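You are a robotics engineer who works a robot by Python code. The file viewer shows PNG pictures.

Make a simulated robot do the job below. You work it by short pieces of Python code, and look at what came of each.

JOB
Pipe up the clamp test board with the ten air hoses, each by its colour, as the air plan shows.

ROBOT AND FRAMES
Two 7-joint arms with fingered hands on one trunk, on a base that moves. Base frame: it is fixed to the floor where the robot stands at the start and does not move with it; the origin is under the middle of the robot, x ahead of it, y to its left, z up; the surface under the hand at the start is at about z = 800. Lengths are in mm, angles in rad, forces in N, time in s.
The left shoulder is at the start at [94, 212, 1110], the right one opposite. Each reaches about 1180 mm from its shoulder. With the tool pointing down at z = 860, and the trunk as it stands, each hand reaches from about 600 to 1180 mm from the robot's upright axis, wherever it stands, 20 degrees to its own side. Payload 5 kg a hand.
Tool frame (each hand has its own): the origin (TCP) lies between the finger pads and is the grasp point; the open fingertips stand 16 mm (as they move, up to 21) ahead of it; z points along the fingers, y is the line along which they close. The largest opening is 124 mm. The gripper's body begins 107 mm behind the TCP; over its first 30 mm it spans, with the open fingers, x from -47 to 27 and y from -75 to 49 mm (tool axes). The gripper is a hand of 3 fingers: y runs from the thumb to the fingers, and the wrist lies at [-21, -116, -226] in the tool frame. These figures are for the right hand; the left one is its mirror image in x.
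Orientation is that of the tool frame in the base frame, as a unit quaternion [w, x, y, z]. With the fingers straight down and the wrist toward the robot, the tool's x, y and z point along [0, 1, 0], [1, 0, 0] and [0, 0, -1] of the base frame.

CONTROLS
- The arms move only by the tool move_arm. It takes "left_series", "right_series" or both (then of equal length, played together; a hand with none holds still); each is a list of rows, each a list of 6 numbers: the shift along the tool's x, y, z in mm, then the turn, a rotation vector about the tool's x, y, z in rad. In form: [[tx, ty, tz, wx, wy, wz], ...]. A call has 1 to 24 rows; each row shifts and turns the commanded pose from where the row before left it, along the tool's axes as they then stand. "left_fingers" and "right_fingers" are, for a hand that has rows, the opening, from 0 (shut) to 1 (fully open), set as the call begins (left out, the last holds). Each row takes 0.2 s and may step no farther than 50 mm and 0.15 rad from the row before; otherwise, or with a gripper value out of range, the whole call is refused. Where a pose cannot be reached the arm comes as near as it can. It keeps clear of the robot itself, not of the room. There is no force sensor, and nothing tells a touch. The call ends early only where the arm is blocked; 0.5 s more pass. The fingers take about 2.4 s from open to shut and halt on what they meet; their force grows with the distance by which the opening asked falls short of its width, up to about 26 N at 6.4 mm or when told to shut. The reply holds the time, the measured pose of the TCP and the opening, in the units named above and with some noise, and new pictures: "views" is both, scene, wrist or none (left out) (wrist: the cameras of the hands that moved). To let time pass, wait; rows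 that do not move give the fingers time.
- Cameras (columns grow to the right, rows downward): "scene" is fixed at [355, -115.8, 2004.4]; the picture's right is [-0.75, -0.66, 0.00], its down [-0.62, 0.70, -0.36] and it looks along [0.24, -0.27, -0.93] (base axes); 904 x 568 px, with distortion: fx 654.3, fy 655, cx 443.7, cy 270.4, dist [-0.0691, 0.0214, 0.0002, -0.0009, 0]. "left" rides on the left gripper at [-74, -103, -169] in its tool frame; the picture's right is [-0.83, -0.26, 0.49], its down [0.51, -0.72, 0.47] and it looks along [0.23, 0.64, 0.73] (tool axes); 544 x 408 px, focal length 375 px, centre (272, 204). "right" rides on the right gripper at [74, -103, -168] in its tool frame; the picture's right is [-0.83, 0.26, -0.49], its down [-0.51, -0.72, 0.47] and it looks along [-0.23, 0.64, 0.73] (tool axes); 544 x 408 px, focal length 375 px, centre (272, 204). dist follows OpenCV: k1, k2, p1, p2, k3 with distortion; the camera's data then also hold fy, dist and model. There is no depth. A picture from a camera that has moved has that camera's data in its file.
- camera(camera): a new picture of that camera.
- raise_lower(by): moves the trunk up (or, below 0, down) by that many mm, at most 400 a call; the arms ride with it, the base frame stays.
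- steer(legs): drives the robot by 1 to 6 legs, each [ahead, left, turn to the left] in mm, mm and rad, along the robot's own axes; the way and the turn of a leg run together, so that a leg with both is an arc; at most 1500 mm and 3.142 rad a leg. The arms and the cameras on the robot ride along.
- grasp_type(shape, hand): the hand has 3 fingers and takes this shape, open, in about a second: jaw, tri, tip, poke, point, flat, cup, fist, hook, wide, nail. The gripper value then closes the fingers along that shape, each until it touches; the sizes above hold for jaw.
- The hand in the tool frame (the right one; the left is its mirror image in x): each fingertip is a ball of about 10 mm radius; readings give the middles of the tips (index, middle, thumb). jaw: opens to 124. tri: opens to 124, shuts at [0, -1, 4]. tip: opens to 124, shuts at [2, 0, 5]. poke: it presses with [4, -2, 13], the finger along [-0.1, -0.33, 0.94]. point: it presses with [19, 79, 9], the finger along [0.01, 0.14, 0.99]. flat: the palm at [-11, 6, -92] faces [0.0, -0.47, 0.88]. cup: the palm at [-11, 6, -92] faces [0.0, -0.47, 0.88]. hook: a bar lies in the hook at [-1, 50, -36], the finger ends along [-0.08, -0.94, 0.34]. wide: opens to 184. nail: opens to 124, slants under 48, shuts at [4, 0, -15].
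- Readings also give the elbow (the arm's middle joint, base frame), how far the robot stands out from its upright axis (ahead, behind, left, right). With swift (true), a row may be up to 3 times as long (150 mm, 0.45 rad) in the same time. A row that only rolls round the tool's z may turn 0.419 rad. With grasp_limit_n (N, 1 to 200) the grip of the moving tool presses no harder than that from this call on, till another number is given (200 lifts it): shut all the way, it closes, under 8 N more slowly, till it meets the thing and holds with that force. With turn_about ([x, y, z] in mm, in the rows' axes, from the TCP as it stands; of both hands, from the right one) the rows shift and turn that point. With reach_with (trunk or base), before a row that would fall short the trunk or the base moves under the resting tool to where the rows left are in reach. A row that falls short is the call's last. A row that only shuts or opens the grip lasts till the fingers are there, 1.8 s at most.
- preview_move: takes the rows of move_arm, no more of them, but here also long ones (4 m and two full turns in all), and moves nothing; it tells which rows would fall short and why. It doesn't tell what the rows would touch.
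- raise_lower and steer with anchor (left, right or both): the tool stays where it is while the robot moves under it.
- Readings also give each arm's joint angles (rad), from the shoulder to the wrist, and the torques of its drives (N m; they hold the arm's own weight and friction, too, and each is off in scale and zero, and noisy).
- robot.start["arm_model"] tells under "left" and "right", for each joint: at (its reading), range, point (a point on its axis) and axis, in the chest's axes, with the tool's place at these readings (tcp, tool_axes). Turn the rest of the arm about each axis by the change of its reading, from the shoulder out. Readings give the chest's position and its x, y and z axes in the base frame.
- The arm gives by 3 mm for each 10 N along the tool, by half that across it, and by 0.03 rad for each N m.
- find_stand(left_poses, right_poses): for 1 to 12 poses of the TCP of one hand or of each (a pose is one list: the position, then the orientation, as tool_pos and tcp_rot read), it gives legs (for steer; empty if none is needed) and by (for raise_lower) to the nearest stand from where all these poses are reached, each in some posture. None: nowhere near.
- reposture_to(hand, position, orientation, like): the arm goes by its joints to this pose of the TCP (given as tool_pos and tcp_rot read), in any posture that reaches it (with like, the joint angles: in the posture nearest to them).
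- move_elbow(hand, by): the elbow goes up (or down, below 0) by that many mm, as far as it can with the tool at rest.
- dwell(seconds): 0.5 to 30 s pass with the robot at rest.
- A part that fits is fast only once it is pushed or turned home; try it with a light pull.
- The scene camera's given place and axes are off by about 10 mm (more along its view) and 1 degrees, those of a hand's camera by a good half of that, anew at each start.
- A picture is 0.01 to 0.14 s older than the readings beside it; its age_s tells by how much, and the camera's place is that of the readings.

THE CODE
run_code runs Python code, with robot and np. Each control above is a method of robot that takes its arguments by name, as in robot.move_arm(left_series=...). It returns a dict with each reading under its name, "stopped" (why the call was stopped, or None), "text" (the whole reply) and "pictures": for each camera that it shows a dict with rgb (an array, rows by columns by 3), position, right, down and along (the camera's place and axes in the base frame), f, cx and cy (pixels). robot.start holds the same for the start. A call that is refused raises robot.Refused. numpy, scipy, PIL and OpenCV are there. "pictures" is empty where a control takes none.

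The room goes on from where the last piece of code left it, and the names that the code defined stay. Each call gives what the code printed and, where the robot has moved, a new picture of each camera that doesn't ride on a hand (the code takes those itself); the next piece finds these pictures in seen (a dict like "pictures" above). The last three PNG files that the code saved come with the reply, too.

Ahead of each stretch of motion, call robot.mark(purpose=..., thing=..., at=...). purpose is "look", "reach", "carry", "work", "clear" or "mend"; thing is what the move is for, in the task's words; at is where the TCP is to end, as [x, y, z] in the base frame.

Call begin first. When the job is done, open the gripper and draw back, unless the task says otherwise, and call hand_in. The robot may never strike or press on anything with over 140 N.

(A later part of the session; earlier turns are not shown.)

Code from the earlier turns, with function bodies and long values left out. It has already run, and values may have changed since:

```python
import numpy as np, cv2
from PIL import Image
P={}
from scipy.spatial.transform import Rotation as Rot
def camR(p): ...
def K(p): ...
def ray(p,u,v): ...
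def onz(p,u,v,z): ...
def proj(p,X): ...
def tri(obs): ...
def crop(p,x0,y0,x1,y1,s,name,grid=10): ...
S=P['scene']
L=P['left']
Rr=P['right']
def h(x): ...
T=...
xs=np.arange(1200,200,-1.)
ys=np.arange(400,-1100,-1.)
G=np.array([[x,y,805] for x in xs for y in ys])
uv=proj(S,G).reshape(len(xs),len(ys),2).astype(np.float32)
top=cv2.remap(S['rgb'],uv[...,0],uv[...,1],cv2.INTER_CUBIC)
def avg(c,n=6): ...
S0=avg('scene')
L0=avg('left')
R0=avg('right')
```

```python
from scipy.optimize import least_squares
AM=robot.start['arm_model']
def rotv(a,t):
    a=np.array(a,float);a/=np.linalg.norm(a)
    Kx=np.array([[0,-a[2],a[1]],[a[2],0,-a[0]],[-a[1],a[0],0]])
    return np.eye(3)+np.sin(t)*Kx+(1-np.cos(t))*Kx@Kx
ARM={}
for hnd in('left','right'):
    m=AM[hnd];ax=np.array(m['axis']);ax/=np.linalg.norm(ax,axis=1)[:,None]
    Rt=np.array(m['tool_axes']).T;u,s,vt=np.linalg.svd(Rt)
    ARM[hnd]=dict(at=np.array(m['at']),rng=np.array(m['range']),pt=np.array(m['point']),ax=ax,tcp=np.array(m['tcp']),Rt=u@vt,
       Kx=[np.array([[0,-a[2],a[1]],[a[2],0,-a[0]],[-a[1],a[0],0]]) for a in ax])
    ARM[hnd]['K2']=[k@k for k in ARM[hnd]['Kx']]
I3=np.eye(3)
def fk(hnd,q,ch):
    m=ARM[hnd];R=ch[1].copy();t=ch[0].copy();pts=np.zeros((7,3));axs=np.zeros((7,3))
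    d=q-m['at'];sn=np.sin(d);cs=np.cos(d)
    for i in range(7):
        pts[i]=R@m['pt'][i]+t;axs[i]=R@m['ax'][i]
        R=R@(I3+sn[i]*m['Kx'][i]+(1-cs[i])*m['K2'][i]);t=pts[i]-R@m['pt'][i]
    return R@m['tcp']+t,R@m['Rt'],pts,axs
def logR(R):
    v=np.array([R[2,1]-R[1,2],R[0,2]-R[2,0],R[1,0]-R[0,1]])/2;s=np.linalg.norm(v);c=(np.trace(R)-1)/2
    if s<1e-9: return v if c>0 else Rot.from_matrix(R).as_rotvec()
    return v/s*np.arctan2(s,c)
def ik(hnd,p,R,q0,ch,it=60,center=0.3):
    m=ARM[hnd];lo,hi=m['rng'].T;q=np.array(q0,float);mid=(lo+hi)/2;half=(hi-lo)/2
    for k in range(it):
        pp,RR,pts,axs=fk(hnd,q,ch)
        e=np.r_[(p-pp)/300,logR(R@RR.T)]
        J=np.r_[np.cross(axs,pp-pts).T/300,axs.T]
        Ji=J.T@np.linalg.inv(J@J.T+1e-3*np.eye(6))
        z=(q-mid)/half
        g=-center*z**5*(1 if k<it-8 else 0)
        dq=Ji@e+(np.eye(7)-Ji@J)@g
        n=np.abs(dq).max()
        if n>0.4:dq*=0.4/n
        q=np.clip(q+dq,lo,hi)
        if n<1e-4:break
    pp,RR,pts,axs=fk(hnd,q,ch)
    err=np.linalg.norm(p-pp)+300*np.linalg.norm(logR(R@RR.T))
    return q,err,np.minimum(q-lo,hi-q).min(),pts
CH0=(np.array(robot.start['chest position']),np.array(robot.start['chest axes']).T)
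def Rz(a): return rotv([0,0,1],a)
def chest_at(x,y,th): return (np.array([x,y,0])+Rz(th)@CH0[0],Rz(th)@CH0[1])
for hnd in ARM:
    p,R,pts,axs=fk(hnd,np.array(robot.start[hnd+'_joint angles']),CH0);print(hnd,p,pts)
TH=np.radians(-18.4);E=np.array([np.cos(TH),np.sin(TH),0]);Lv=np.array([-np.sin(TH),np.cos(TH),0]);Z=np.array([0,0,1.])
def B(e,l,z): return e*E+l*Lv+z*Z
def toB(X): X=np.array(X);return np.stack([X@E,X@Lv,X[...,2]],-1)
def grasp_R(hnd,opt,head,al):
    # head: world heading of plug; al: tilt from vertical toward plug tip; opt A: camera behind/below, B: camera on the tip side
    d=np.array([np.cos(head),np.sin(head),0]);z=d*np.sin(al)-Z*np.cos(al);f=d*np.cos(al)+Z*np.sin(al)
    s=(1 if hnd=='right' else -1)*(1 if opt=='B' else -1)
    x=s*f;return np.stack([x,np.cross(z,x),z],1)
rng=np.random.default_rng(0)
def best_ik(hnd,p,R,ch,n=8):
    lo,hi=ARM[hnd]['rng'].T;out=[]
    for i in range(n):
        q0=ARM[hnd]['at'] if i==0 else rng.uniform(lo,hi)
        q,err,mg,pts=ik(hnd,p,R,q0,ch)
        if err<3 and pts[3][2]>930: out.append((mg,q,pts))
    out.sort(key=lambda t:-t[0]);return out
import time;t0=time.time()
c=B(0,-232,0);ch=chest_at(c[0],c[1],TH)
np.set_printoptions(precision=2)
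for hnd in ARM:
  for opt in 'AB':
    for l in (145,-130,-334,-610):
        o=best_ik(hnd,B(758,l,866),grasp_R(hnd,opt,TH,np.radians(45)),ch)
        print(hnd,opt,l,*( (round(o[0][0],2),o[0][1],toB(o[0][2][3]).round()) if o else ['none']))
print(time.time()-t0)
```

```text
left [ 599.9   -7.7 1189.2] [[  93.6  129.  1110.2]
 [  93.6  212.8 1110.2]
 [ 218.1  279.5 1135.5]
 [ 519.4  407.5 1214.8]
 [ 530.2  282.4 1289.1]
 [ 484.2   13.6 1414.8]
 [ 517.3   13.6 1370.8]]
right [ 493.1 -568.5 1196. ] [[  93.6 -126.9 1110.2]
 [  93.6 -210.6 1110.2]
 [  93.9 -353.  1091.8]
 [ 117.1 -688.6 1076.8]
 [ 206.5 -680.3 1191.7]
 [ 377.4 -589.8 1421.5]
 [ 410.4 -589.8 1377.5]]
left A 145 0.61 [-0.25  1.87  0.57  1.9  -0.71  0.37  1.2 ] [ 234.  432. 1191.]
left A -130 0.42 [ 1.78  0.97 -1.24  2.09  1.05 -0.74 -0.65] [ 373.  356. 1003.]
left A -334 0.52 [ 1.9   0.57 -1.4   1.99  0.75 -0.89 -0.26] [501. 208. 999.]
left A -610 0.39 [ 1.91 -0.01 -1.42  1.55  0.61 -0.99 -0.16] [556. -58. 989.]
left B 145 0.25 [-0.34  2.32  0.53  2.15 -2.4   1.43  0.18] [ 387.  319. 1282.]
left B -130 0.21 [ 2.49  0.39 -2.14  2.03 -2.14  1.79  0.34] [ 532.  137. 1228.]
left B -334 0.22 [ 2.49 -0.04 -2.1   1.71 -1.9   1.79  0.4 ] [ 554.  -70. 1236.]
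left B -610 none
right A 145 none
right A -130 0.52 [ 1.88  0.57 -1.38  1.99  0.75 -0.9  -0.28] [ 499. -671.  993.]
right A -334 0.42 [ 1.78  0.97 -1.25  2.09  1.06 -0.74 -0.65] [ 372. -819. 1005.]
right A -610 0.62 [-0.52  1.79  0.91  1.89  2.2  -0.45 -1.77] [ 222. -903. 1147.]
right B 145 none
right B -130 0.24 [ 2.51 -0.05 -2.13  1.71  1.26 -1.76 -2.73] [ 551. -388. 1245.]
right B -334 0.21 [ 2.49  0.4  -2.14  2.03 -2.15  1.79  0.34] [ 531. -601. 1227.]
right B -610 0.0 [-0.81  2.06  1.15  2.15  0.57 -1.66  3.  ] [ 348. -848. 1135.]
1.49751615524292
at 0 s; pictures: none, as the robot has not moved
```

```python
def sp(u,v): return onz(S0,u,v,807)
# body centre and pin tip in scene px
PL={'red1':((434.5,345),(432.3,330)),'red2':((455.3,342.5),(453,326.5)),'yel1':((312.2,384),(312,368)),'yel2':((338,390),(339,373)),
'kA1':((267,399),(251.5,393.5)),'kA2':((256,419),(240.5,413)),'b1a':((536,372),(525.5,384.5)),'b1b':((551.5,387),(540,400)),
'b2a':((596,368),(603.5,384)),'b2b':((616.5,361),(624.5,377)),'kB1':((634.5,322),(650.5,323)),'kB2':((637,342),(653.5,342.5)),
'kC1':((655.5,270),(671.5,270)),'kC2':((659.5,289),(675.5,288.5)),'b3a':((589.5,238),(577.5,247.5)),'b3b':((603.5,252),(591.5,261.5))}
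PLG={}
for k,(a,b) in PL.items():
    A=sp(*a);Bb=sp(*b);hd=np.arctan2(*(Bb-A)[[1,0]]);PLG[k]=(A,hd)
    print(k,toB(A).round(),round(np.degrees(hd-TH)),round(np.linalg.norm(Bb-A),1))
for e0 in (0,-120):
  c=B(e0,-232,0);ch=chest_at(c[0],c[1],TH)
  for k in ['red1','yel1','kA1','b1a','b2a','kB1','kC1','b3a']:
    A,hd=PLG[k]
    for hnd in ARM:
      for opt in 'AB':
        o=best_ik(hnd,A,grasp_R(hnd,opt,hd,np.radians(40)),ch,n=12)
        if o: print(e0,k,hnd,opt,round(o[0][0],2),o[0][1],toB(o[0][2][3]).round())
```

```text
red1 [ 650. -139.  807.] -22 29.5
red2 [ 634. -175.  807.] -23 31.5
yel1 [699.  93. 807.] -26 30.1
yel2 [665.  57. 807.] -30 31.7
kA1 [716. 178. 807.] 41 31.3
kA2 [693. 211. 807.] 40 31.4
b1a [ 510. -276.  807.] 108 31.0
b1b [ 472. -285.  807.] 107 32.7
b2a [ 460. -377.  807.] 171 32.3
b2b [ 451. -418.  807.] 172 32.8
kB1 [ 495. -492.  807.] -124 30.9
kB2 [ 461. -473.  807.] -122 31.6
kC1 [ 561. -591.  807.] -120 32.2
kC2 [ 525. -574.  807.] -118 32.0
b3a [ 684. -517.  807.] 99 33.1
b3b [ 645. -524.  807.] 98 32.8
0 red1 left A 0.35 [ 1.73  1.08 -1.33  2.17 -1.6   0.67  1.9 ] [ 329.  386. 1007.]
0 red1 left B 0.17 [ 2.54  0.42 -2.34  2.34  0.77 -1.63 -2.79] [ 521.  152. 1245.]
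0 red1 right A 0.17 [ 2.28  0.43 -1.96  2.21 -2.69  1.16 -2.41] [ 541. -613. 1141.]
0 red1 right B 0.16 [ 2.45 -0.16 -2.14  1.68 -1.5   1.85  0.77] [ 550. -338. 1214.]
0 yel1 left A 0.67 [ 1.43  1.28 -0.93  1.84 -1.01  0.98  1.12] [ 228.  431. 1015.]
0 yel1 left B 0.19 [-0.74  1.95  0.94  2.3   0.39 -1.33  2.81] [ 299.  414. 1134.]
0 yel1 right A 0.3 [ 2.34 -0.1  -1.97  1.69 -2.46  1.12 -2.31] [ 562. -360. 1172.]
0 kA1 left A 0.37 [ 1.54  1.4  -1.15  2.14  0.67 -0.76 -0.02] [ 194.  447. 1054.]
0 kA1 left B 0.11 [ 2.41  0.8  -2.2   1.9   1.16 -1.9  -2.67] [ 443.  304. 1171.]
0 kA1 right A 0.41 [ 1.85  0.01 -1.39  1.36 -1.62  0.8   1.8 ] [ 549. -411.  962.]
0 kA1 right B 0.07 [ 2.24 -0.33 -1.94  1.4  -2.31  1.55 -0.17] [ 536. -256. 1122.]
0 b1a left A 0.19 [ 2.55 -0.1  -2.11  2.01 -1.56  1.81 -1.07] [ 542.  -96. 1261.]
0 b1a left B 0.17 [ 2.1   0.17 -1.77  1.57  2.27 -1.84 -1.14] [ 569.   28. 1063.]
0 b1a right A 0.48 [ 2.    0.77 -1.59  1.93 -0.84  1.53  0.53] [ 455. -751. 1042.]
0 b1a right B 0.08 [-0.29  2.48  0.29  2.44  2.48  0.45  0.15] [ 416. -728. 1321.]
0 b2a left A 0.17 [ 2.43 -0.15 -2.07  1.6   2.31 -1.83  2.72] [ 552. -123. 1207.]
0 b2a left B 0.47 [ 2.27  0.35 -1.98  1.82 -0.56  0.88  2.54] [ 554.  113. 1135.]
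0 b2a right B 0.38 [-0.77  2.09  1.    2.07  2.49 -0.97 -0.69] [ 357. -842. 1141.]
0 kB1 left A 0.47 [ 2.04  0.07 -1.65  1.49 -0.79  1.53  0.53] [ 568.  -20. 1041.]
0 kB1 right A 0.09 [ 2.54  0.61 -2.29  2.37 -1.84  1.92 -1.08] [ 484. -694. 1232.]
0 kB1 right B 0.19 [ 2.22  0.82 -1.93  1.87 -0.92  1.82  1.86] [ 445. -769. 1110.]
0 kC1 left A 0.24 [ 2.04 -0.16 -1.64  1.08 -0.77  1.62  0.46] [ 555. -133. 1043.]
0 kC1 left B 0.12 [ 2.73 -0.21 -2.44  1.88 -0.4  -0.4  -2.61] [ 502. -143. 1329.]
0 kC1 right A 0.16 [-0.42  2.41  0.6   2.29  1.1  -1.71  1.79] [ 424. -748. 1276.]
0 kC1 right B 0.16 [-0.63  2.4   0.77  1.68  2.26 -1.77 -1.69] [ 453. -746. 1205.]
0 b3a right A 0.18 [-0.63  2.39  0.73  1.38 -0.46  1.65 -0.15] [ 448. -753. 1203.]
0 b3a right B 0.57 [-0.53  1.85  0.74  1.95  2.19 -0.31  0.16] [ 245. -896. 1150.]
-120 red1 left A 0.66 [ 1.6   0.87 -1.05  1.85  1.63 -0.88 -1.45] [261. 326. 941.]
-120 red1 left B 0.36 [ 2.28  0.58 -2.02  2.07 -2.51  1.63 -0.07] [ 390.  217. 1136.]
-120 red1 right B 0.22 [ 2.43 -0.18 -2.21  1.39 -1.57  1.79  0.5 ] [ 431. -329. 1202.]
-120 yel1 left A 0.97 [ 1.8   1.09 -1.27  1.5  -0.92  1.03  1.01] [ 212.  388. 1025.]
-120 yel1 left B 0.15 [ 1.93  1.09 -1.59  2.01 -2.71  1.3  -0.62] [ 219.  388. 1048.]
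-120 yel1 right A 0.36 [ 1.87 -0.04 -1.44  1.4   0.44 -1.18  0.18] [ 429. -386.  969.]
-120 kA1 left A 0.67 [ 1.79  1.2  -1.34  1.84  0.8  -0.72 -0.15] [ 169.  413. 1039.]
-120 kA1 left B 0.17 [ 2.33  0.66 -2.11  1.54 -2.02  1.84  0.26] [ 368.  251. 1149.]
-120 kA1 right A 0.28 [ 1.91 -0.13 -1.34  0.91 -1.34  0.88  1.39] [ 429. -348.  991.]
-120 kA1 right B 0.07 [ 2.17 -0.34 -1.92  1.09 -2.35  1.37 -0.39] [ 414. -253. 1095.]
-120 b1a left A 0.2 [ 2.49 -0.03 -2.13  1.78 -1.71  1.81 -1.34] [ 434.  -64. 1237.]
-120 b1a left B 0.1 [ 2.23  0.03 -2.    1.18 -0.77  1.91  1.66] [ 453.  -38. 1119.]
-120 b1a right A 0.16 [ 1.8   0.6  -1.25  1.57  2.17 -1.85 -2.62] [ 361. -686.  966.]
-120 b1a right B 0.36 [ 1.68  1.05 -1.33  2.16  1.19 -0.63  1.04] [ 215. -839.  989.]
-120 b2a left A 0.02 [ 2.36 -0.17 -2.09  1.28  2.19 -1.99  2.48] [ 435. -131. 1177.]
-120 b2a left B 0.52 [ 2.14  0.3  -1.83  1.47 -0.62  1.17  2.49] [ 440.   91. 1084.]
-120 b2a right A 0.11 [ 2.44  0.44 -2.19  1.7   2.13 -1.9   2.58] [ 409. -619. 1206.]
-120 b2a right B 0.5 [ 2.07  0.94 -1.73  1.74 -0.73  1.21  2.5 ] [ 283. -807. 1071.]
-120 kB1 left A 0.29 [ 2.1  -0.03 -1.72  1.1  -0.72  1.72  0.29] [ 449.  -70. 1067.]
-120 kB1 left B 0.64 [ 1.93  0.42 -1.6   1.88 -2.06  0.63 -1.9 ] [412. 141. 998.]
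-120 kB1 right A 0.12 [ 2.49  0.61 -2.21  2.09 -1.93  1.89 -1.35] [ 370. -692. 1214.]
-120 kB1 right B 0.11 [ 2.26  0.64 -2.01  1.5  -0.89  1.9   1.65] [ 377. -702. 1128.]
-120 kC1 left B 0.59 [ 1.9   0.19 -1.53  1.59 -2.06  0.67 -1.93] [432.  35. 978.]
-120 kC1 right A 0.12 [-0.53  2.45  0.73  1.98  1.09 -1.66  1.57] [ 333. -730. 1247.]
-120 kC1 right B 0.0 [-0.77  2.56  0.87  1.27  2.24 -1.94 -1.86] [ 386. -681. 1167.]
-120 b3a right A 0.01 [ 2.16  0.6  -1.86  0.83 -0.73  1.99 -0.11] [ 388. -683. 1090.]
-120 b3a right B 0.3 [-0.85  2.02  1.11  1.63  2.33 -0.43  0.04] [ 212. -859. 1121.]
at 0 s; pictures: none, as the robot has not moved
```

```python
ST=dict(robot.start)
LOG=[]
def upd(r):
    for k,v in r.items():
        if k not in('pictures','text','arm_model'): ST[k]=v
    LOG.append({k:v for k,v in r.items() if k not in('pictures','text','arm_model')})
    if r.get('stopped'): print('STOPPED',r['stopped'])
    return r
def q2R(q): return Rot.from_quat([q[1],q[2],q[3],q[0]]).as_matrix()
def R2q(R): q=Rot.from_matrix(R).as_quat();return [float(q[3]),float(q[0]),float(q[1]),float(q[2])]
def pose(h): return np.array(ST[h+'_tool_pos'],float),q2R(ST[h+'_tcp_rot'])
def chest(): 
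    R=np.array(ST['chest axes']).T;u,s,vt=np.linalg.svd(R);return np.array(ST['chest position'],float),u@vt
VIEWS={}
def snap(c,name=None,n=3):
    p=avg(c,n);p.pop('all');p.pop('rs');p['cam']=c
    if c!='scene':
        p['tp'],p['tR']=pose(c);p['tips']=np.array(ST[c+'_fingertips']);p['open']=ST[c+'_opening']
    if name: VIEWS[name]=p
    return p
for nm,p,c in(('S0',S0,'scene'),('L0',L0,'left'),('R0',R0,'right')):
    p.pop('all',0);p.pop('rs',0);p['cam']=c
    if c!='scene':p['tp'],p['tR']=pose(c)
    VIEWS[nm]=p
def drive(e,l,th):
    x,y,t=ST['robot x, y, heading'];d=Rz(-t)@(B(e,l,0)-np.array([x,y,0]));a=th-t
    V=np.eye(2) if abs(a)<1e-4 else np.array([[np.sin(a),-(1-np.cos(a))],[1-np.cos(a),np.sin(a)]])/a
    v=np.linalg.solve(V,d[:2]);return upd(robot.steer(legs=[[float(v[0]),float(v[1]),float(a)]]))
robot.mark(purpose='reach',thing='clamp test board',at=[float(v) for v in B(550,-240,1188)])
r=drive(-50,-232,TH);print(r['text'])
def show(p,name,s=2): Image.fromarray(p['rgb']).resize((p['rgb'].shape[1]*s,p['rgb'].shape[0]*s),Image.BICUBIC).save(name)
S1=snap('scene','S1');L1=snap('left','L1');R1=snap('right','R1')
show(S1,'s.png');show(L1,'l.png');show(R1,'r.png')
```

```text
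time: 2.7
left_tool_pos: [450.5, -394.1, 1188.4]
left_tcp_rot: [0.0, 0.809, 0.588, -0.002]
left_opening: 123.6
left_shape: jaw
left_fingertips: [[-8.5, 70.9, 4.2], [16.5, 71.9, 4.8], [-0.5, -72.1, 1.8]]
left_joint angles: [2.381, 0.483, -1.047, 2.066, 1.344, -2.011, 1.428]
left_joint torques: [34.36, 1.63, 16.61, -5.5, -1.02, 0.28, -0.25]
left_elbow: [498.7, 26.1, 1213.5]
right_tool_pos: [175.3, -895.2, 1195.4]
right_tcp_rot: [0.0, 0.809, 0.588, -0.001]
right_opening: 123.7
right_shape: jaw
right_fingertips: [[8.9, 70.9, 3.8], [-16.4, 72.1, 5.1], [0.0, -72.3, 1.8]]
right_joint angles: [0.632, 1.442, 0.88, 1.977, 1.573, -1.843, 0.318]
right_joint torques: [16.79, 38.77, 16.43, -4.17, -0.97, 1.06, -0.11]
right_elbow: [-217.0, -895.7, 1076.4]
trunk travel left (down, up): [-300.0, 263.0]
robot x, y, heading: [-119.5, -201.3, -0.313]
stands out: [697.0, 293.0, 496.0, 765.0]
chest position: [-44.2, -224.0, 1121.2]
chest axes: [[0.7791, -0.253, -0.5735], [0.3082, 0.9513, -0.0009], [0.5458, -0.176, 0.8192]]
at 3 s; pictures: scene, s.png, l.png, r.png
```

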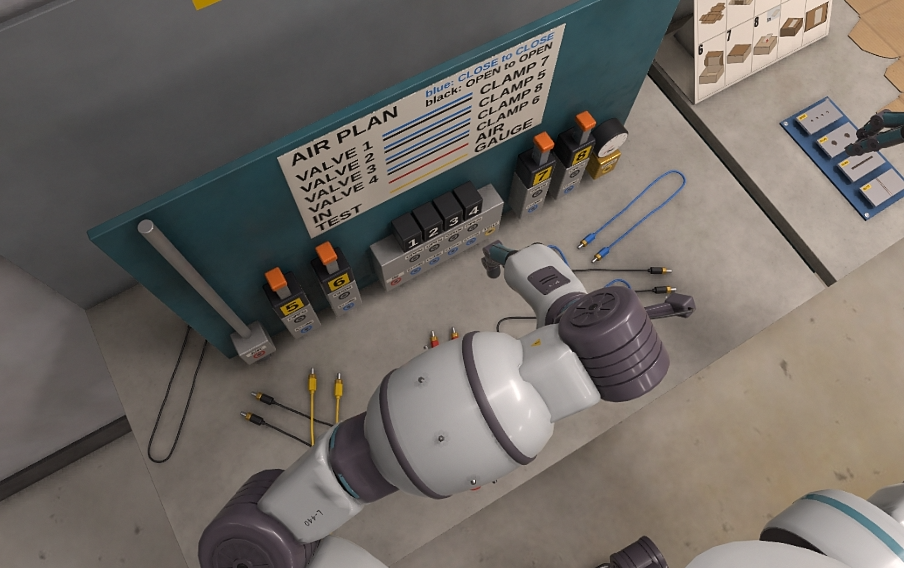

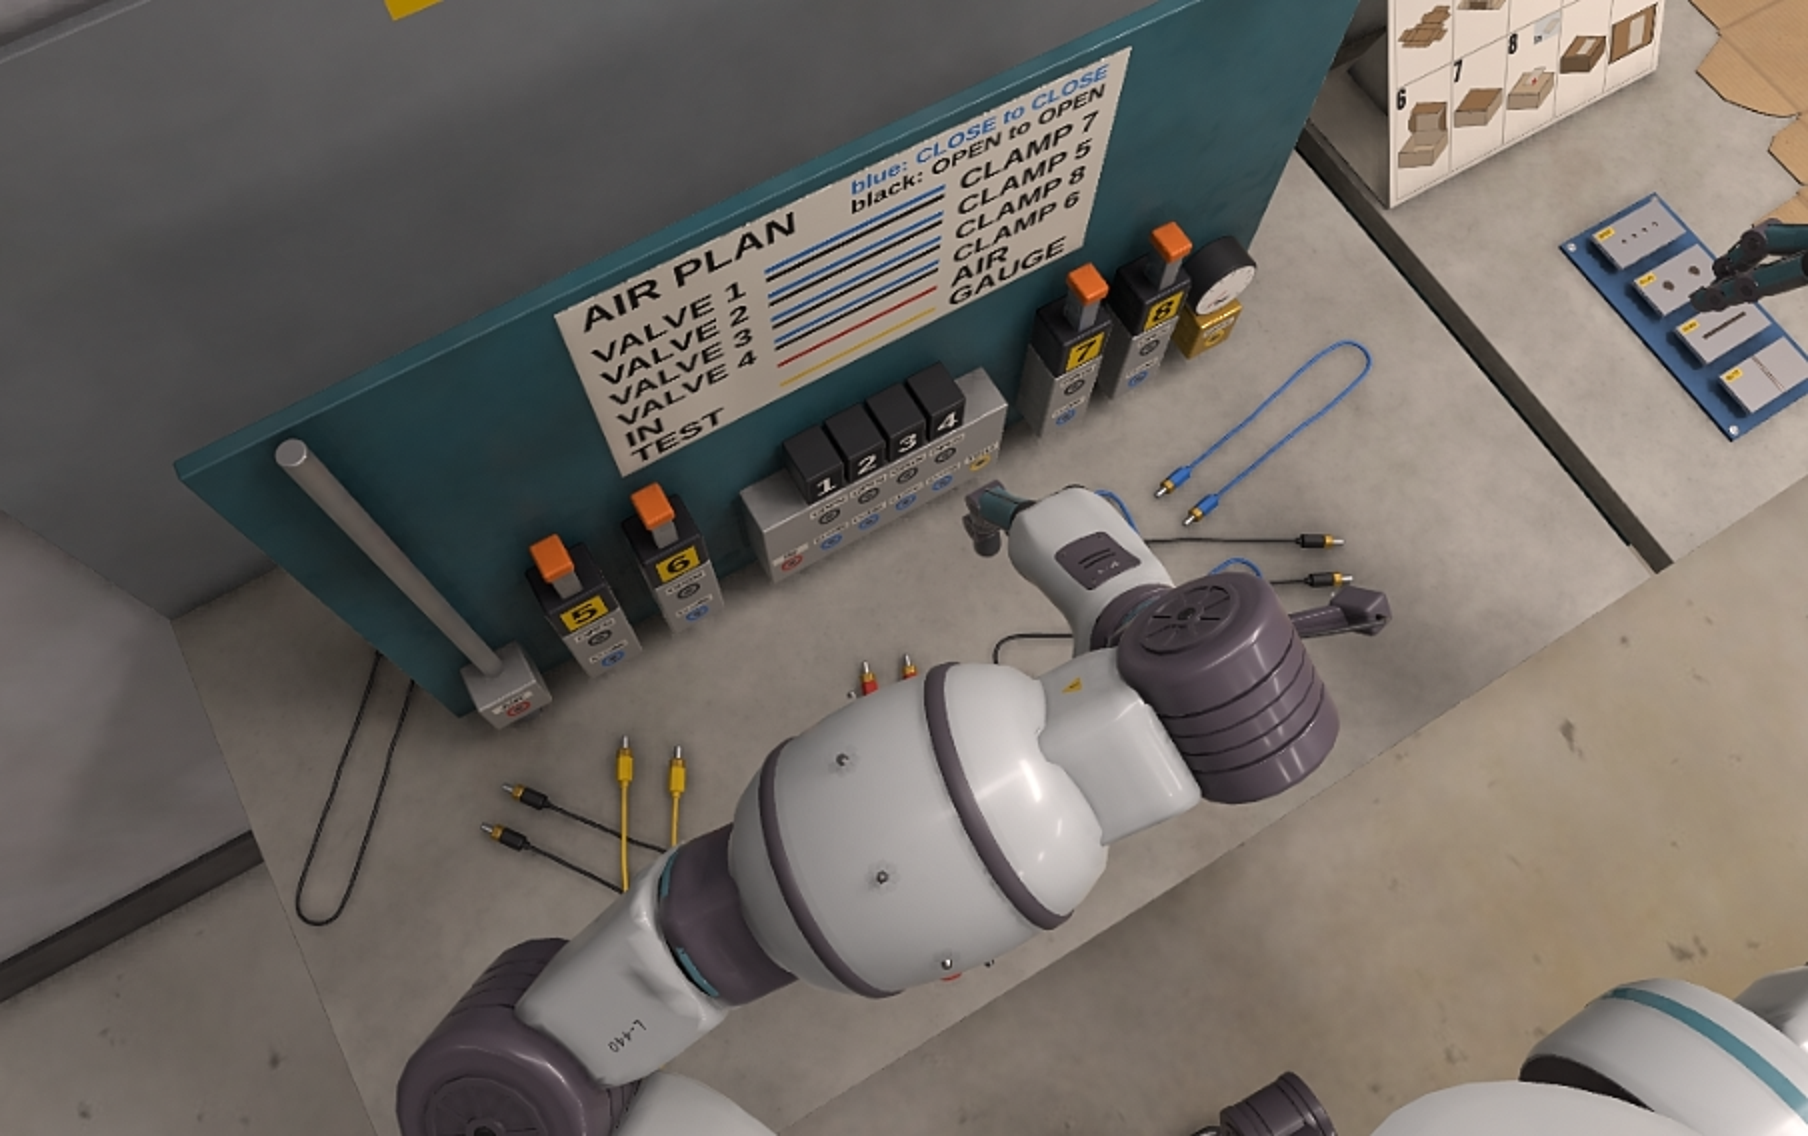

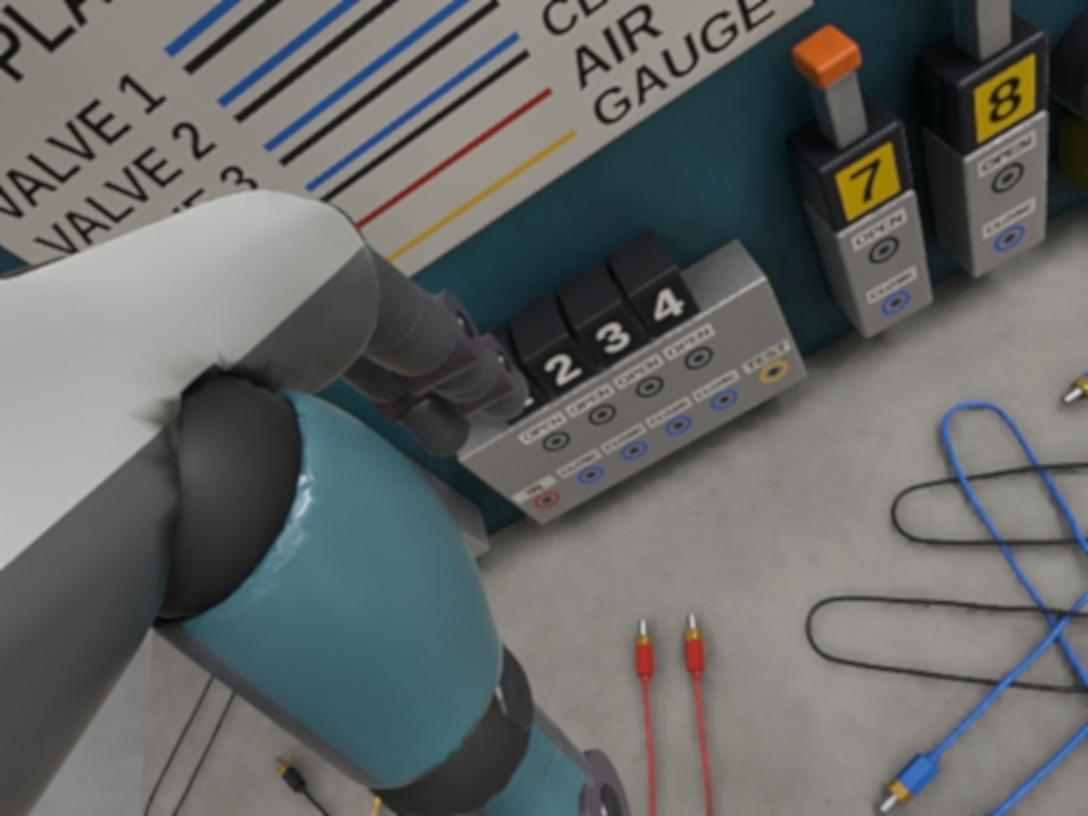

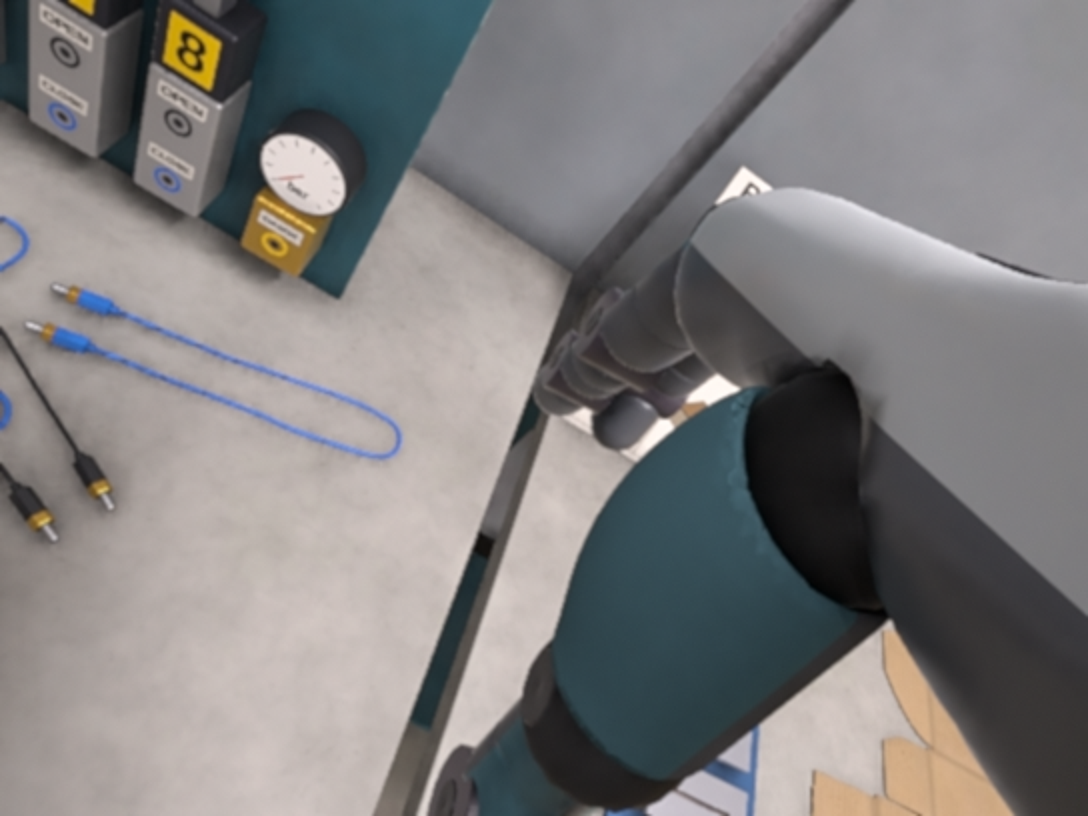

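```python
np.set_printoptions(precision=4)
for nm in ['L0','L1','R0','R1']:
    p=VIEWS[nm];print(nm,p['tR'].T@(p['position']-p['tp']),Rot.from_matrix(p['tR'].T@camR(p)).as_rotvec())
np.set_printoptions(precision=2)
# ring-centre refinement: fit concentric ellipse template via point symmetry
from scipy.ndimage import map_coordinates, gaussian_filter
def ring_center(p,u,v,A,rmax=10.5):
    # A: 2x2 px per mm in the face plane
    im=p['rgb'].astype(float)
    g=np.array([(a,b) for a in np.arange(-rmax,rmax+.1,.5) for b in np.arange(0.25,rmax+.1,.5) if a*a+b*b<=rmax**2])
    d=g@A.T
    def f(x):
        o=[]
        for c in range(3):
            a=map_coordinates(im[...,c],[x[1]+d[:,1],x[0]+d[:,0]],order=1);b=map_coordinates(im[...,c],[x[1]-d[:,1],x[0]-d[:,0]],order=1)
            o.append(a-b)
        return np.concatenate(o)
    s=least_squares(f,[u,v],diff_step=None,x_scale=1,jac=lambda x:np.stack([(f(x+[.25,0])-f(x-[.25,0]))/.5,(f(x+[0,.25])-f(x-[0,.25]))/.5],1),loss='soft_l1',f_scale=8)
    return s.x,np.sqrt(np.mean(s.fun**2))
PORT0={'AIR':(145,866),'5C':(56,866),'5O':(56,926),'6C':(-33,866),'6O':(-33,926),'IN':(-130,866),'TEST':(-330,866),'7C':(-428,866),'7O':(-428,926),'8C':(-518,866),'8O':(-518,926),'GAUGE':(-605,866)}
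for i in range(4):
    PORT0[f'{i+1}C']=(-170-40*i,866);PORT0[f'{i+1}O']=(-170-40*i,926)
def faceA(p,X): 
    u=proj(p,[X,X+Lv,X+Z]);return np.stack([u[1]-u[0],u[2]-u[0]],1)
man={'S1':{'AIR':(517,710),'5O':(600,637),'5C':(613,657),'6O':(688,590),'6C':(698,612),'IN':(792,564),'1O':(829,517),'1C':(831,541),'2O':(868,495),'2C':(869,521),'3O':(907,474),'3C':(906,502),'4O':(945,454),'4C':(942,482),'TEST':(980,463),'7O':(1075,385),'7C':(1066,416),'8O':(1149,347),'8C':(1137,378),'GAUGE':(1213,339)},
'L0':{'AIR':(800,419),'5O':(934,335),'5C':(941,384)},
'R0':{'6O':(65,182),'6C':(62,241),'IN':(164,339),'1O':(222,333),'1C':(207,380),'2O':(266,376),'2C':(247,419),'3O':(311,419),'3C':(288,459),'4O':(355,461),'4C':(329,498),'TEST':(371,539),'7O':(508,609),'7C':(470,633)},
'L1':{'IN':(546,500),'1O':(555,441),'1C':(590,475),'2O':(601,413),'2C':(634,450),'3O':(649,385),'3C':(678,425),'4O':(698,356),'4C':(724,399),'TEST':(774,371),'7O':(883,249),'7C':(895,302),'8O':(1008,176),'8C':(1009,237)},
'R1':{'7O':(65,51),'7C':(62,116),'8O':(178,122),'8C':(167,180),'GAUGE':(274,244)}}
OBS={}
for vn,d in man.items():
    p=VIEWS[vn]
    for k,(a,b) in d.items():
        X=B(777,*PORT0[k]);c,e=ring_center(p,h(a),h(b),faceA(p,X));OBS[(vn,k)]=c
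        print(vn,k,c,(c-[h(a),h(b)]),round(e,1))
```

```text
L0 [ -74.0131 -101.5098 -169.7   ] [-0.5519 -0.8517 -2.5152]
L1 [ -75.1246 -102.8845 -169.5164] [-0.5575 -0.8523 -2.5162]
R0 [  75.8369 -100.3631 -167.535 ] [-0.5573  0.8486  2.5162]
R1 [  74.5607 -101.3383 -170.3018] [-0.5525  0.8562  2.5165]
S1 AIR [258.73 354.01] [ 0.48 -0.74] 5.0
S1 5O [299.48 318.51] [-0.27  0.26] 5.8
S1 5C [306.02 328.72] [-0.23  0.47] 6.7
S1 6O [343.86 295.03] [0.11 0.28] 7.0
S1 6C [348.26 306.34] [-0.49  0.59] 5.6
S1 IN [395.52 281.01] [-0.23 -0.74] 3.8
S1 1O [414.13 257.92] [-0.12 -0.33] 8.8
S1 1C [415.22 270.45] [-0.03  0.2 ] 4.2
S1 2O [433.87 247.45] [0.12 0.2 ] 7.6
S1 2C [433.99 260.55] [-0.26  0.3 ] 3.8
S1 3O [453.15 237.23] [-0.1   0.48] 8.8
S1 3C [452.41 250.56] [-0.34 -0.19] 4.2
S1 4O [472.16 227.09] [-0.09  0.34] 9.0
S1 4C [470.7  241.02] [-0.05  0.27] 6.0
S1 TEST [489.15 228.21] [-0.6  -3.04] 16.8
S1 7O [536.9  193.05] [-0.35  0.8 ] 8.4
S1 7C [532.49 208.17] [-0.26  0.42] 5.7
S1 8O [574.26 173.36] [0.01 0.11] 9.3
S1 8C [568.48 188.92] [0.23 0.17] 8.6
S1 GAUGE [606.74 168.51] [ 0.49 -0.74] 5.7
L0 AIR [399.46 209.05] [-0.29 -0.2 ] 1.5
L0 5O [466.09 166.78] [-0.66 -0.47] 2.9
L0 5C [470.45 191.66] [ 0.2  -0.09] 3.4
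R0 6O [32.02 90.71] [-0.23 -0.04] 2.7
R0 6C [ 30.69 120.42] [-0.06  0.17] 4.0
R0 IN [ 81.37 169.14] [-0.38 -0.11] 2.5
R0 1O [110.72 166.61] [-0.03  0.36] 3.8
R0 1C [103.   189.86] [-0.25  0.11] 4.3
R0 2O [133.04 188.15] [0.29 0.4 ] 2.5
R0 2C [123.41 209.67] [0.16 0.42] 3.4
R0 3O [155.21 209.54] [-0.04  0.29] 3.4
R0 3C [143.85 229.22] [ 0.1  -0.03] 3.2
R0 4O [177.28 230.83] [0.03 0.58] 3.7
R0 4C [164.07 248.79] [-0.18  0.04] 3.9
R0 TEST [185.24 269.23] [-0.01 -0.02] 4.3
R0 7O [253.76 304.56] [0.01 0.31] 3.4
R0 7C [234.59 316.44] [-0.16  0.19] 4.8
L1 IN [273.05 249.53] [ 0.3  -0.22] 3.2
L1 1O [277.57 220.31] [0.32 0.06] 3.4
L1 1C [294.99 236.99] [ 0.24 -0.26] 2.0
L1 2O [300.61 206.86] [0.36 0.61] 2.4
L1 2C [316.55 224.79] [-0.2   0.04] 2.3
L1 3O [324.33 192.98] [0.08 0.73] 2.5
L1 3C [338.75 212.29] [-0.    0.04] 2.4
L1 4O [348.89 178.64] [0.14 0.89] 3.3
L1 4C [361.61 199.38] [-0.14  0.13] 2.1
L1 TEST [386.47 185.37] [-0.28  0.12] 3.0
L1 7O [441.43 124.65] [0.18 0.4 ] 3.6
L1 7C [447.42 150.82] [0.17 0.07] 3.0
L1 8O [503.37  88.49] [-0.38  0.74] 2.9
L1 8C [504.3  118.71] [0.05 0.46] 3.4
R1 7O [32.   25.83] [-0.25  0.58] 3.2
R1 7C [30.73 57.87] [-0.02  0.12] 3.1
R1 8O [88.61 61.15] [-0.14  0.4 ] 4.5
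R1 8C [83.19 89.52] [-0.06 -0.23] 3.5
R1 GAUGE [136.78 121.77] [0.03 0.02] 4.3
at 3 s; pictures: none, as the robot has not moved
```

```python
np.set_printoptions(precision=4)
for nm in ['L0','L1','R0','R1']:
    p=VIEWS[nm];print(nm,p['position'],p['right'],p['down'],p['along'])
OBS[('S1','TEST')]=np.array([489.6,231.2])
CORR={c:np.zeros(6) for c in('scene','left','right')}
def cpose(p,corr=None):
    c=(CORR if corr is None else corr)[p['cam']];R=camR(p)
    return np.array(p['position'],float)+R@c[:3],R@Rot.from_rotvec(c[3:]).as_matrix()
def cproj(p,X,corr=None,dv=None):
    o,R=cpose(p,corr)
    if dv is not None: o=o+dv[:3];R=Rot.from_rotvec(dv[3:]).as_matrix()@R
    Xc=(np.atleast_2d(np.array(X,float))-o)@R;x=Xc[:,:2]/Xc[:,2:]
    if 'dist' in p:
        k1,k2,p1,p2,k3=p['dist'];r2=(x**2).sum(1,keepdims=True);a,b=x[:,:1],x[:,1:]
        x=x*(1+k1*r2+k2*r2**2+k3*r2**3)+np.c_[2*p1*a*b+p2*(r2+2*a*a),p1*(r2+2*b*b)+2*p2*a*b]
    return x*[p['f'],p.get('fy',p['f'])]+[p['cx']+PP,p['cy']+PP]
PP=-0.5
def C(p):
    q=dict(p);o,R=cpose(p);q['position']=o;q['right'],q['down'],q['along']=R.T;q['cx']=p['cx']+PP;q['cy']=p['cy']+PP;return q
NAMES=list(PORT0)
PORT={}
XOBS={}  # extra static points: (view,name)->uv
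XP={}
def bundle(verbose=True,sv=(0.15,0.0003)):
    global BTH,BE,BL
    vs=sorted({v for v,k in list(OBS)+list(XOBS) if VIEWS[v]['cam']!='scene'})
    xn=sorted({k for v,k in XOBS})
    n0=18+4+3*len(NAMES)
    def unpack(x):
        corr={'scene':x[0:6],'left':x[6:12],'right':x[12:18]}
        th,e0,zl,zu=x[18:22];Eb=np.array([np.cos(th),np.sin(th),0]);Lb=np.array([-np.sin(th),np.cos(th),0])
        d=x[22:n0].reshape(-1,3)
        pts={k:(e0+d[i,0])*Eb+(PORT0[k][0]+d[i,1])*Lb+((zu if PORT0[k][1]>900 else zl)+d[i,2])*Z for i,k in enumerate(NAMES)}
        dv={v:x[n0+6*i:n0+6*i+6] for i,v in enumerate(vs)}
        xp={k:x[n0+6*len(vs)+3*i:n0+6*len(vs)+3*i+3] for i,k in enumerate(xn)}
        return corr,pts,d,dv,xp
    byv={}
    for (v,k),uv in OBS.items(): byv.setdefault(v,[]).append((k,uv,0))
    for (v,k),uv in XOBS.items(): byv.setdefault(v,[]).append((k,uv,1))
    def res(x,rep=False):
        corr,pts,d,dv,xp=unpack(x);o=[]
        for v,l in byv.items():
            r=cproj(VIEWS[v],[xp[k] if t else pts[k] for k,_,t in l],corr,dv.get(v))-np.array([u for _,u,t in l])
            if rep: print(v,len(l),'rms',np.sqrt((r**2).mean()).round(2),'max',np.abs(r).max().round(2),l[np.abs(r).max(1).argmax()][0],None if v not in dv else np.r_[dv[v][:3],dv[v][3:]*1000].round(2))
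            o.append((r/np.array([0.5 if t else 0.25 for _,_,t in l])[:,None]).ravel())
        o.append(x[0:3]/10);o.append(x[3:6]/0.017)
        for a in(6,12): o.append(x[a:a+3]/5);o.append(x[a+3:a+6]/0.009)
        o.append((d/[SE,30,0.15]).ravel())
        ix=NAMES.index
        o.append(np.array([(d[ix(f'{i}C'),1]-d[ix(f'{i}O'),1])/0.05 for i in range(1,9)]))
        o.append(np.array([(d[ix(f'{i}C'),0]-d[ix(f'{i}O'),0])/0.05 for i in range(1,9)]))
        m=[ix(k) for k in('IN','1C','2C','3C','4C','TEST')]
        o.append(np.diff(d[m,0])/0.05);o.append(np.diff(d[m[1:5],1],2)/0.05)
        for v in vs:o.append(dv[v][:3]/sv[0]);o.append(dv[v][3:]/sv[1])
        return np.concatenate(o)
    x0=np.r_[CORR['scene'],CORR['left'],CORR['right'],TH,777,866,926,np.zeros(3*len(NAMES)+6*len(vs)),np.concatenate([XP[k] for k in xn]) if xn else []]
    s=least_squares(res,x0,x_scale='jac',loss='soft_l1',f_scale=2)
    corr,pts,d,dv,xp=unpack(s.x)
    CORR.update(corr);PORT.update(pts);XP.update(xp);BTH=s.x[18]
    BE=np.array([np.cos(BTH),np.sin(BTH),0]);BL=np.array([-np.sin(BTH),np.cos(BTH),0])
    if verbose:
        sd=np.sqrt(np.diag(np.linalg.inv(s.jac.T@s.jac)))
        res(s.x,True);print('cost',s.cost,len(s.fun)-len(s.x));np.set_printoptions(precision=2)
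        for c,a in(('scene',0),('left',6),('right',12)):print(c,np.r_[corr[c][:3],corr[c][3:]*1000],'sd',np.r_[sd[a:a+3],sd[a+3:a+6]*1000])
        print('th',np.degrees(BTH),s.x[19:22],sd[18:22])
        print({k:(round(v@BE,1),round(v@BL,1),round(v[2],1)) for k,v in PORT.items()}.__repr__().replace('np.float64',''))
SE=1.0
bundle()
```

```text
L0 [ 498.9  -83.  1357.8] [-0.2617 -0.8309 -0.491 ] [-0.7225  0.506  -0.4713] [ 0.64    0.2313 -0.7327]
L1 [ 330.  -433.4 1358.4] [-0.5057 -0.7097 -0.4904] [-0.5316  0.7041 -0.4708] [ 0.6794  0.0226 -0.7334]
R0 [ 392.8 -495.1 1363.9] [ 0.2618 -0.8298  0.4929] [-0.7222 -0.5072 -0.4703] [ 0.6402 -0.2328 -0.732 ]
R1 [ 102.2 -792.8 1365.7] [-0.0076 -0.8706  0.4918] [-0.8422 -0.2596 -0.4725] [ 0.5391 -0.4178 -0.7312]
S1 20 rms 0.1 max 0.3 5O None
L0 3 rms 0.09 max 0.14 5C [-0.07 -0.04 -0.03 -0.05  0.16 -0.07]
R0 14 rms 0.1 max 0.24 7O [ 0.07  0.04  0.09  0.18 -0.32 -0.01]
L1 14 rms 0.07 max 0.18 IN [ 0.08  0.02  0.03 -0.01 -0.17  0.07]
R1 5 rms 0.1 max 0.21 7C [-0.08 -0.02 -0.09 -0.08  0.37 -0.01]
cost 15.084890777541965 131
scene [-4.4   6.24  5.79 12.84  2.8  -9.13] sd [4.33 4.94 3.57 3.6  3.12 2.58]
left [-1.44  1.27  0.98  2.35 12.41 -5.86] sd [3.36 3.41 3.43 3.78 3.66 2.48]
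right [ 0.53 -3.37 -1.37 -4.4   7.79  8.14] sd [3.44 3.53 3.54 3.44 2.79 2.03]
th -18.059134599153428 [781.96 871.61 931.89] [0.   4.31 3.83 3.74]
{'AIR': ((782.0), (137.2), (871.6)), '5C': ((782.1), (44.4), (871.6)), '5O': ((782.1), (44.4), (931.9)), '6C': ((781.8), (-41.2), (871.6)), '6O': ((781.8), (-41.2), (931.9)), 'IN': ((781.9), (-138.3), (871.6)), 'TEST': ((781.9), (-341.5), (871.6)), '7C': ((782.1), (-439.0), (871.6)), '7O': ((782.1), (-439.0), (931.9)), '8C': ((782.1), (-523.6), (871.6)), '8O': ((782.1), (-523.6), (931.9)), 'GAUGE': ((782.1), (-616.2), (871.6)), '1C': ((781.9), (-180.1), (871.6)), '1O': ((781.9), (-180.1), (931.9)), '2C': ((781.9), (-220.0), (871.6)), '2O': ((781.9), (-220.0), (931.9)), '3C': ((781.9), (-259.8), (871.6)), '3O': ((781.9), (-259.8), (931.9)), '4C': ((781.9), (-299.7), (871.6)), '4O': ((781.9), (-299.7), (931.9))}
at 3 s; pictures: none, as the robot has not moved
```

```python
TH=BTH;E=BE.copy();Lv=BL.copy()
for k in PORT0: PORT0[k]=(float(PORT[k]@Lv),PORT0[k][1])
def one(p,u,v,e):
    o,r=ray(p,u,v);return o+r*(e-o@E)/(r@E)
cS=C(S1);cL0=C(L0);cL1=C(L1);cR0=C(R0);cR1=C(R1)
np.set_printoptions(precision=1)
for nm,obs in {'ytip1':[(cS,625,737),(cL0,931,498)],'rtip1':[(cS,866,661),(cR0,51,483),(cL1,643,620)],'rtip2':[(cS,907,654),(cR0,74,534),(cL1,692,614)],
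 'b3tip':[(cS,1155,496),(cR1,52,286),(cL1,1063,403)],'boardBL':[(cS,460,717),(cL0,737,428)],'tabBL':[(cS,173,620),(cL0,529,299)],
 'orange7':[(cS,1086,280),(cL1,825,48)],'man_top_right_front':[(cS,1007,405),(cL1,768,277),(cR0,447,505)],'man_top_right_back':[(cS,980,368),(cL1,735,240),(cR0,486,467)],'man_bot':[(cL1,806,375),(cR0,380,571)],
 'gauge':[(cS,1224,287),(cR1,303,175)]}.items():
    X,e=tri([(p,h(a),h(b)) for p,a,b in obs]);print(nm,toB(X),e)
zt=800
for nm,(p,a,b) in {'boardBR':(cR1,341,298),'tabBR':(cR1,572,273),'tabFR':(cS,1650,573),'tabF':(cS,810,1122),'tabBL':(cS,173,620),'tabL':(cS,338,1040),'kD1':(cS,378,655),'kD2':(cS,413,683),'kDloop':(cS,316,922),'boardBL':(cS,460,717)}.items(): print(nm,toB(onz(p,h(a),h(b),zt)))
for nm,(p,a,b) in {'topL':(cS,182,480),'top2':(cS,1200,15),'pipe top':(cS,291,455)}.items(): print(nm,toB(one(p,h(a),h(b),835)))
crop(S1,60,190,280,400,5,'c1.png')
```

```text
ytip1 [728.8  69.3 814.7] [0.2, 0.2]
rtip1 [ 682.7 -160.   805.6] [0.8, 0.7, 0.5]
rtip2 [ 669.9 -197.4  804.1] [0.5, 0.5, 0.3]
b3tip [ 687.6 -496.   802.9] [0.3, 0.7, 0.9]
boardBL [824.5 195.4 808.2] [0.0, 0.0]
tabBL [1057.1  404.6  800.4] [0.0, 0.0]
orange7 [ 803.2 -440.9 1080.7] [0.6, 0.6]
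man_top_right_front [ 782.8 -362.8  968.1] [0.6, 2.1, 1.8]
man_top_right_back [ 827.3 -362.3  966.2] [0.7, 0.5, 0.7]
man_bot [ 782.  -362.5  844.8] [0.3, 0.3]
gauge [ 795.1 -616.1  944.3] [0.9, 0.9]
boardBR [ 830.9 -678.3  800. ]
tabBR [1053.6 -884.7  800. ]
tabFR [ 369.1 -884.7  800. ]
tabF [356.6  81.5 800. ]
tabBL [1057.4  404.8  800. ]
tabL [616.4 406.  800. ]
kD1 [923.1 241.4 800. ]
kD2 [880.5 222.7 800. ]
kDloop [719.3 385.5 800. ]
boardBL [827.7 196.7 800. ]
topL [ 835.   197.6 1325.7]
top2 [ 835.  -516.1 1310.1]
pipe top [ 835.  142. 1300.]
at 3 s; pictures: c1.png
```

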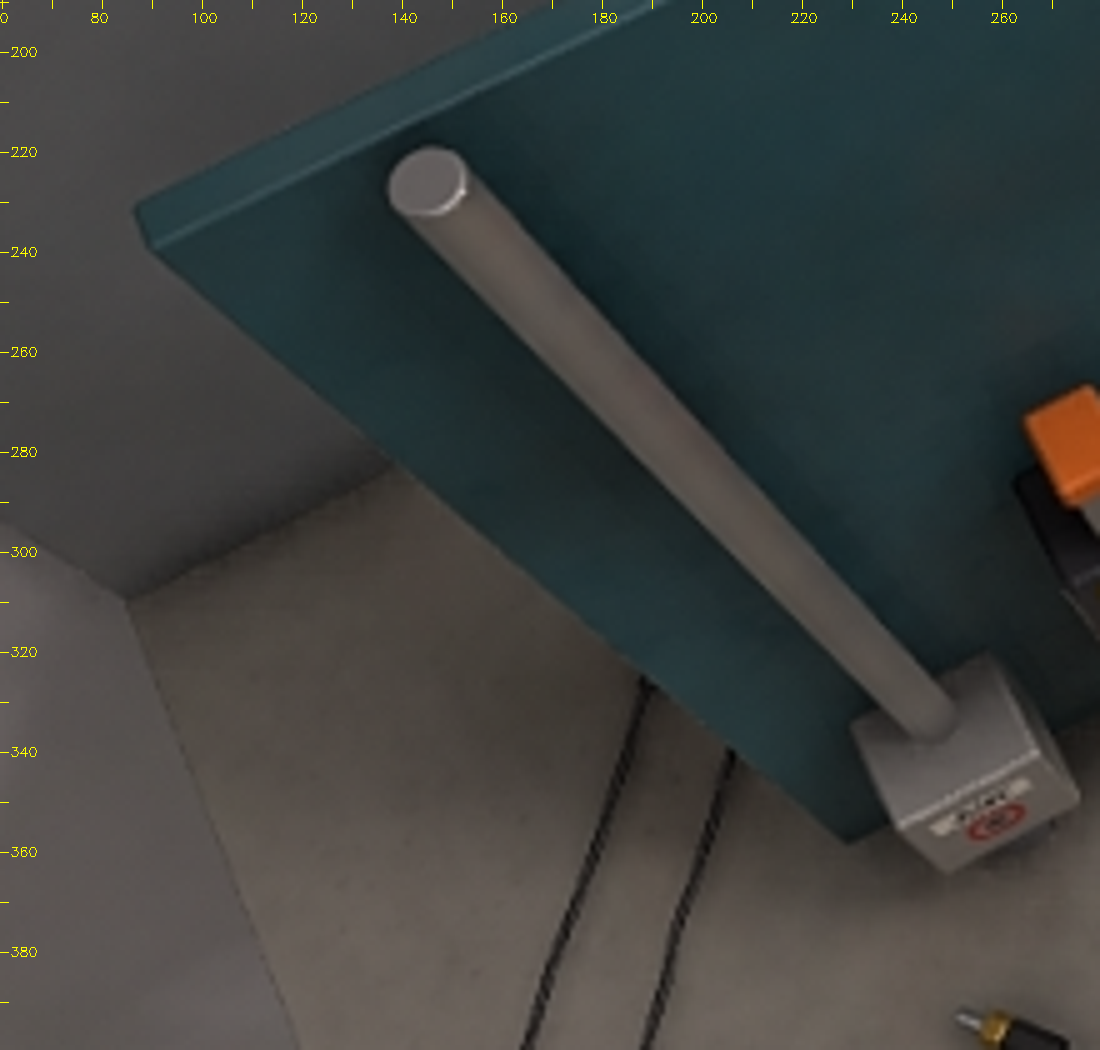

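```python
robot.mark(purpose='reach',thing='red hose plug',at=[float(v) for v in B(655,-148,810)])
r=upd(robot.grasp_type(shape='tip',hand='left'));print(r['text'])
L2=snap('left');show(L2,'l.png');print(L2['position'],L2['along'])
```

```text
time: 3.6
left_tool_pos: [450.3, -394.6, 1189.9]
left_tcp_rot: [-0.001, 0.809, 0.588, -0.002]
left_opening: 116.2
left_shape: tip
left_fingertips: [[-0.8, 71.4, 2.7], [12.8, -4.4, -50.6], [-0.5, -72.1, 1.8]]
left_joint angles: [2.381, 0.483, -1.047, 2.066, 1.344, -2.011, 1.428]
left_joint torques: [34.33, 2.54, 16.58, -5.55, -1.04, 0.24, -0.22]
left_elbow: [498.7, 26.1, 1213.5]
right_tool_pos: [174.6, -895.7, 1195.8]
right_tcp_rot: [-0.001, 0.809, 0.588, 0.0]
right_opening: 123.7
right_shape: jaw
right_fingertips: [[8.9, 70.9, 3.8], [-16.4, 72.1, 5.1], [0.0, -72.3, 1.8]]
right_joint angles: [0.632, 1.442, 0.88, 1.977, 1.573, -1.843, 0.318]
right_joint torques: [17.41, 38.54, 16.05, -3.81, -0.78, 1.22, -0.16]
right_elbow: [-220.4, -896.2, 1076.0]
trunk travel left (down, up): [-300.0, 263.0]
robot x, y, heading: [-119.8, -201.7, -0.313]
stands out: [684.0, 294.0, 495.0, 766.0]
chest position: [-44.2, -225.7, 1122.6]
chest axes: [[0.7795, -0.2528, -0.5731], [0.3086, 0.9512, 0.0001], [0.5451, -0.1769, 0.8195]]
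[ 329.1 -433.6 1358. ] [ 0.7  0.  -0.7]
at 4 s; pictures: scene, l.png
```

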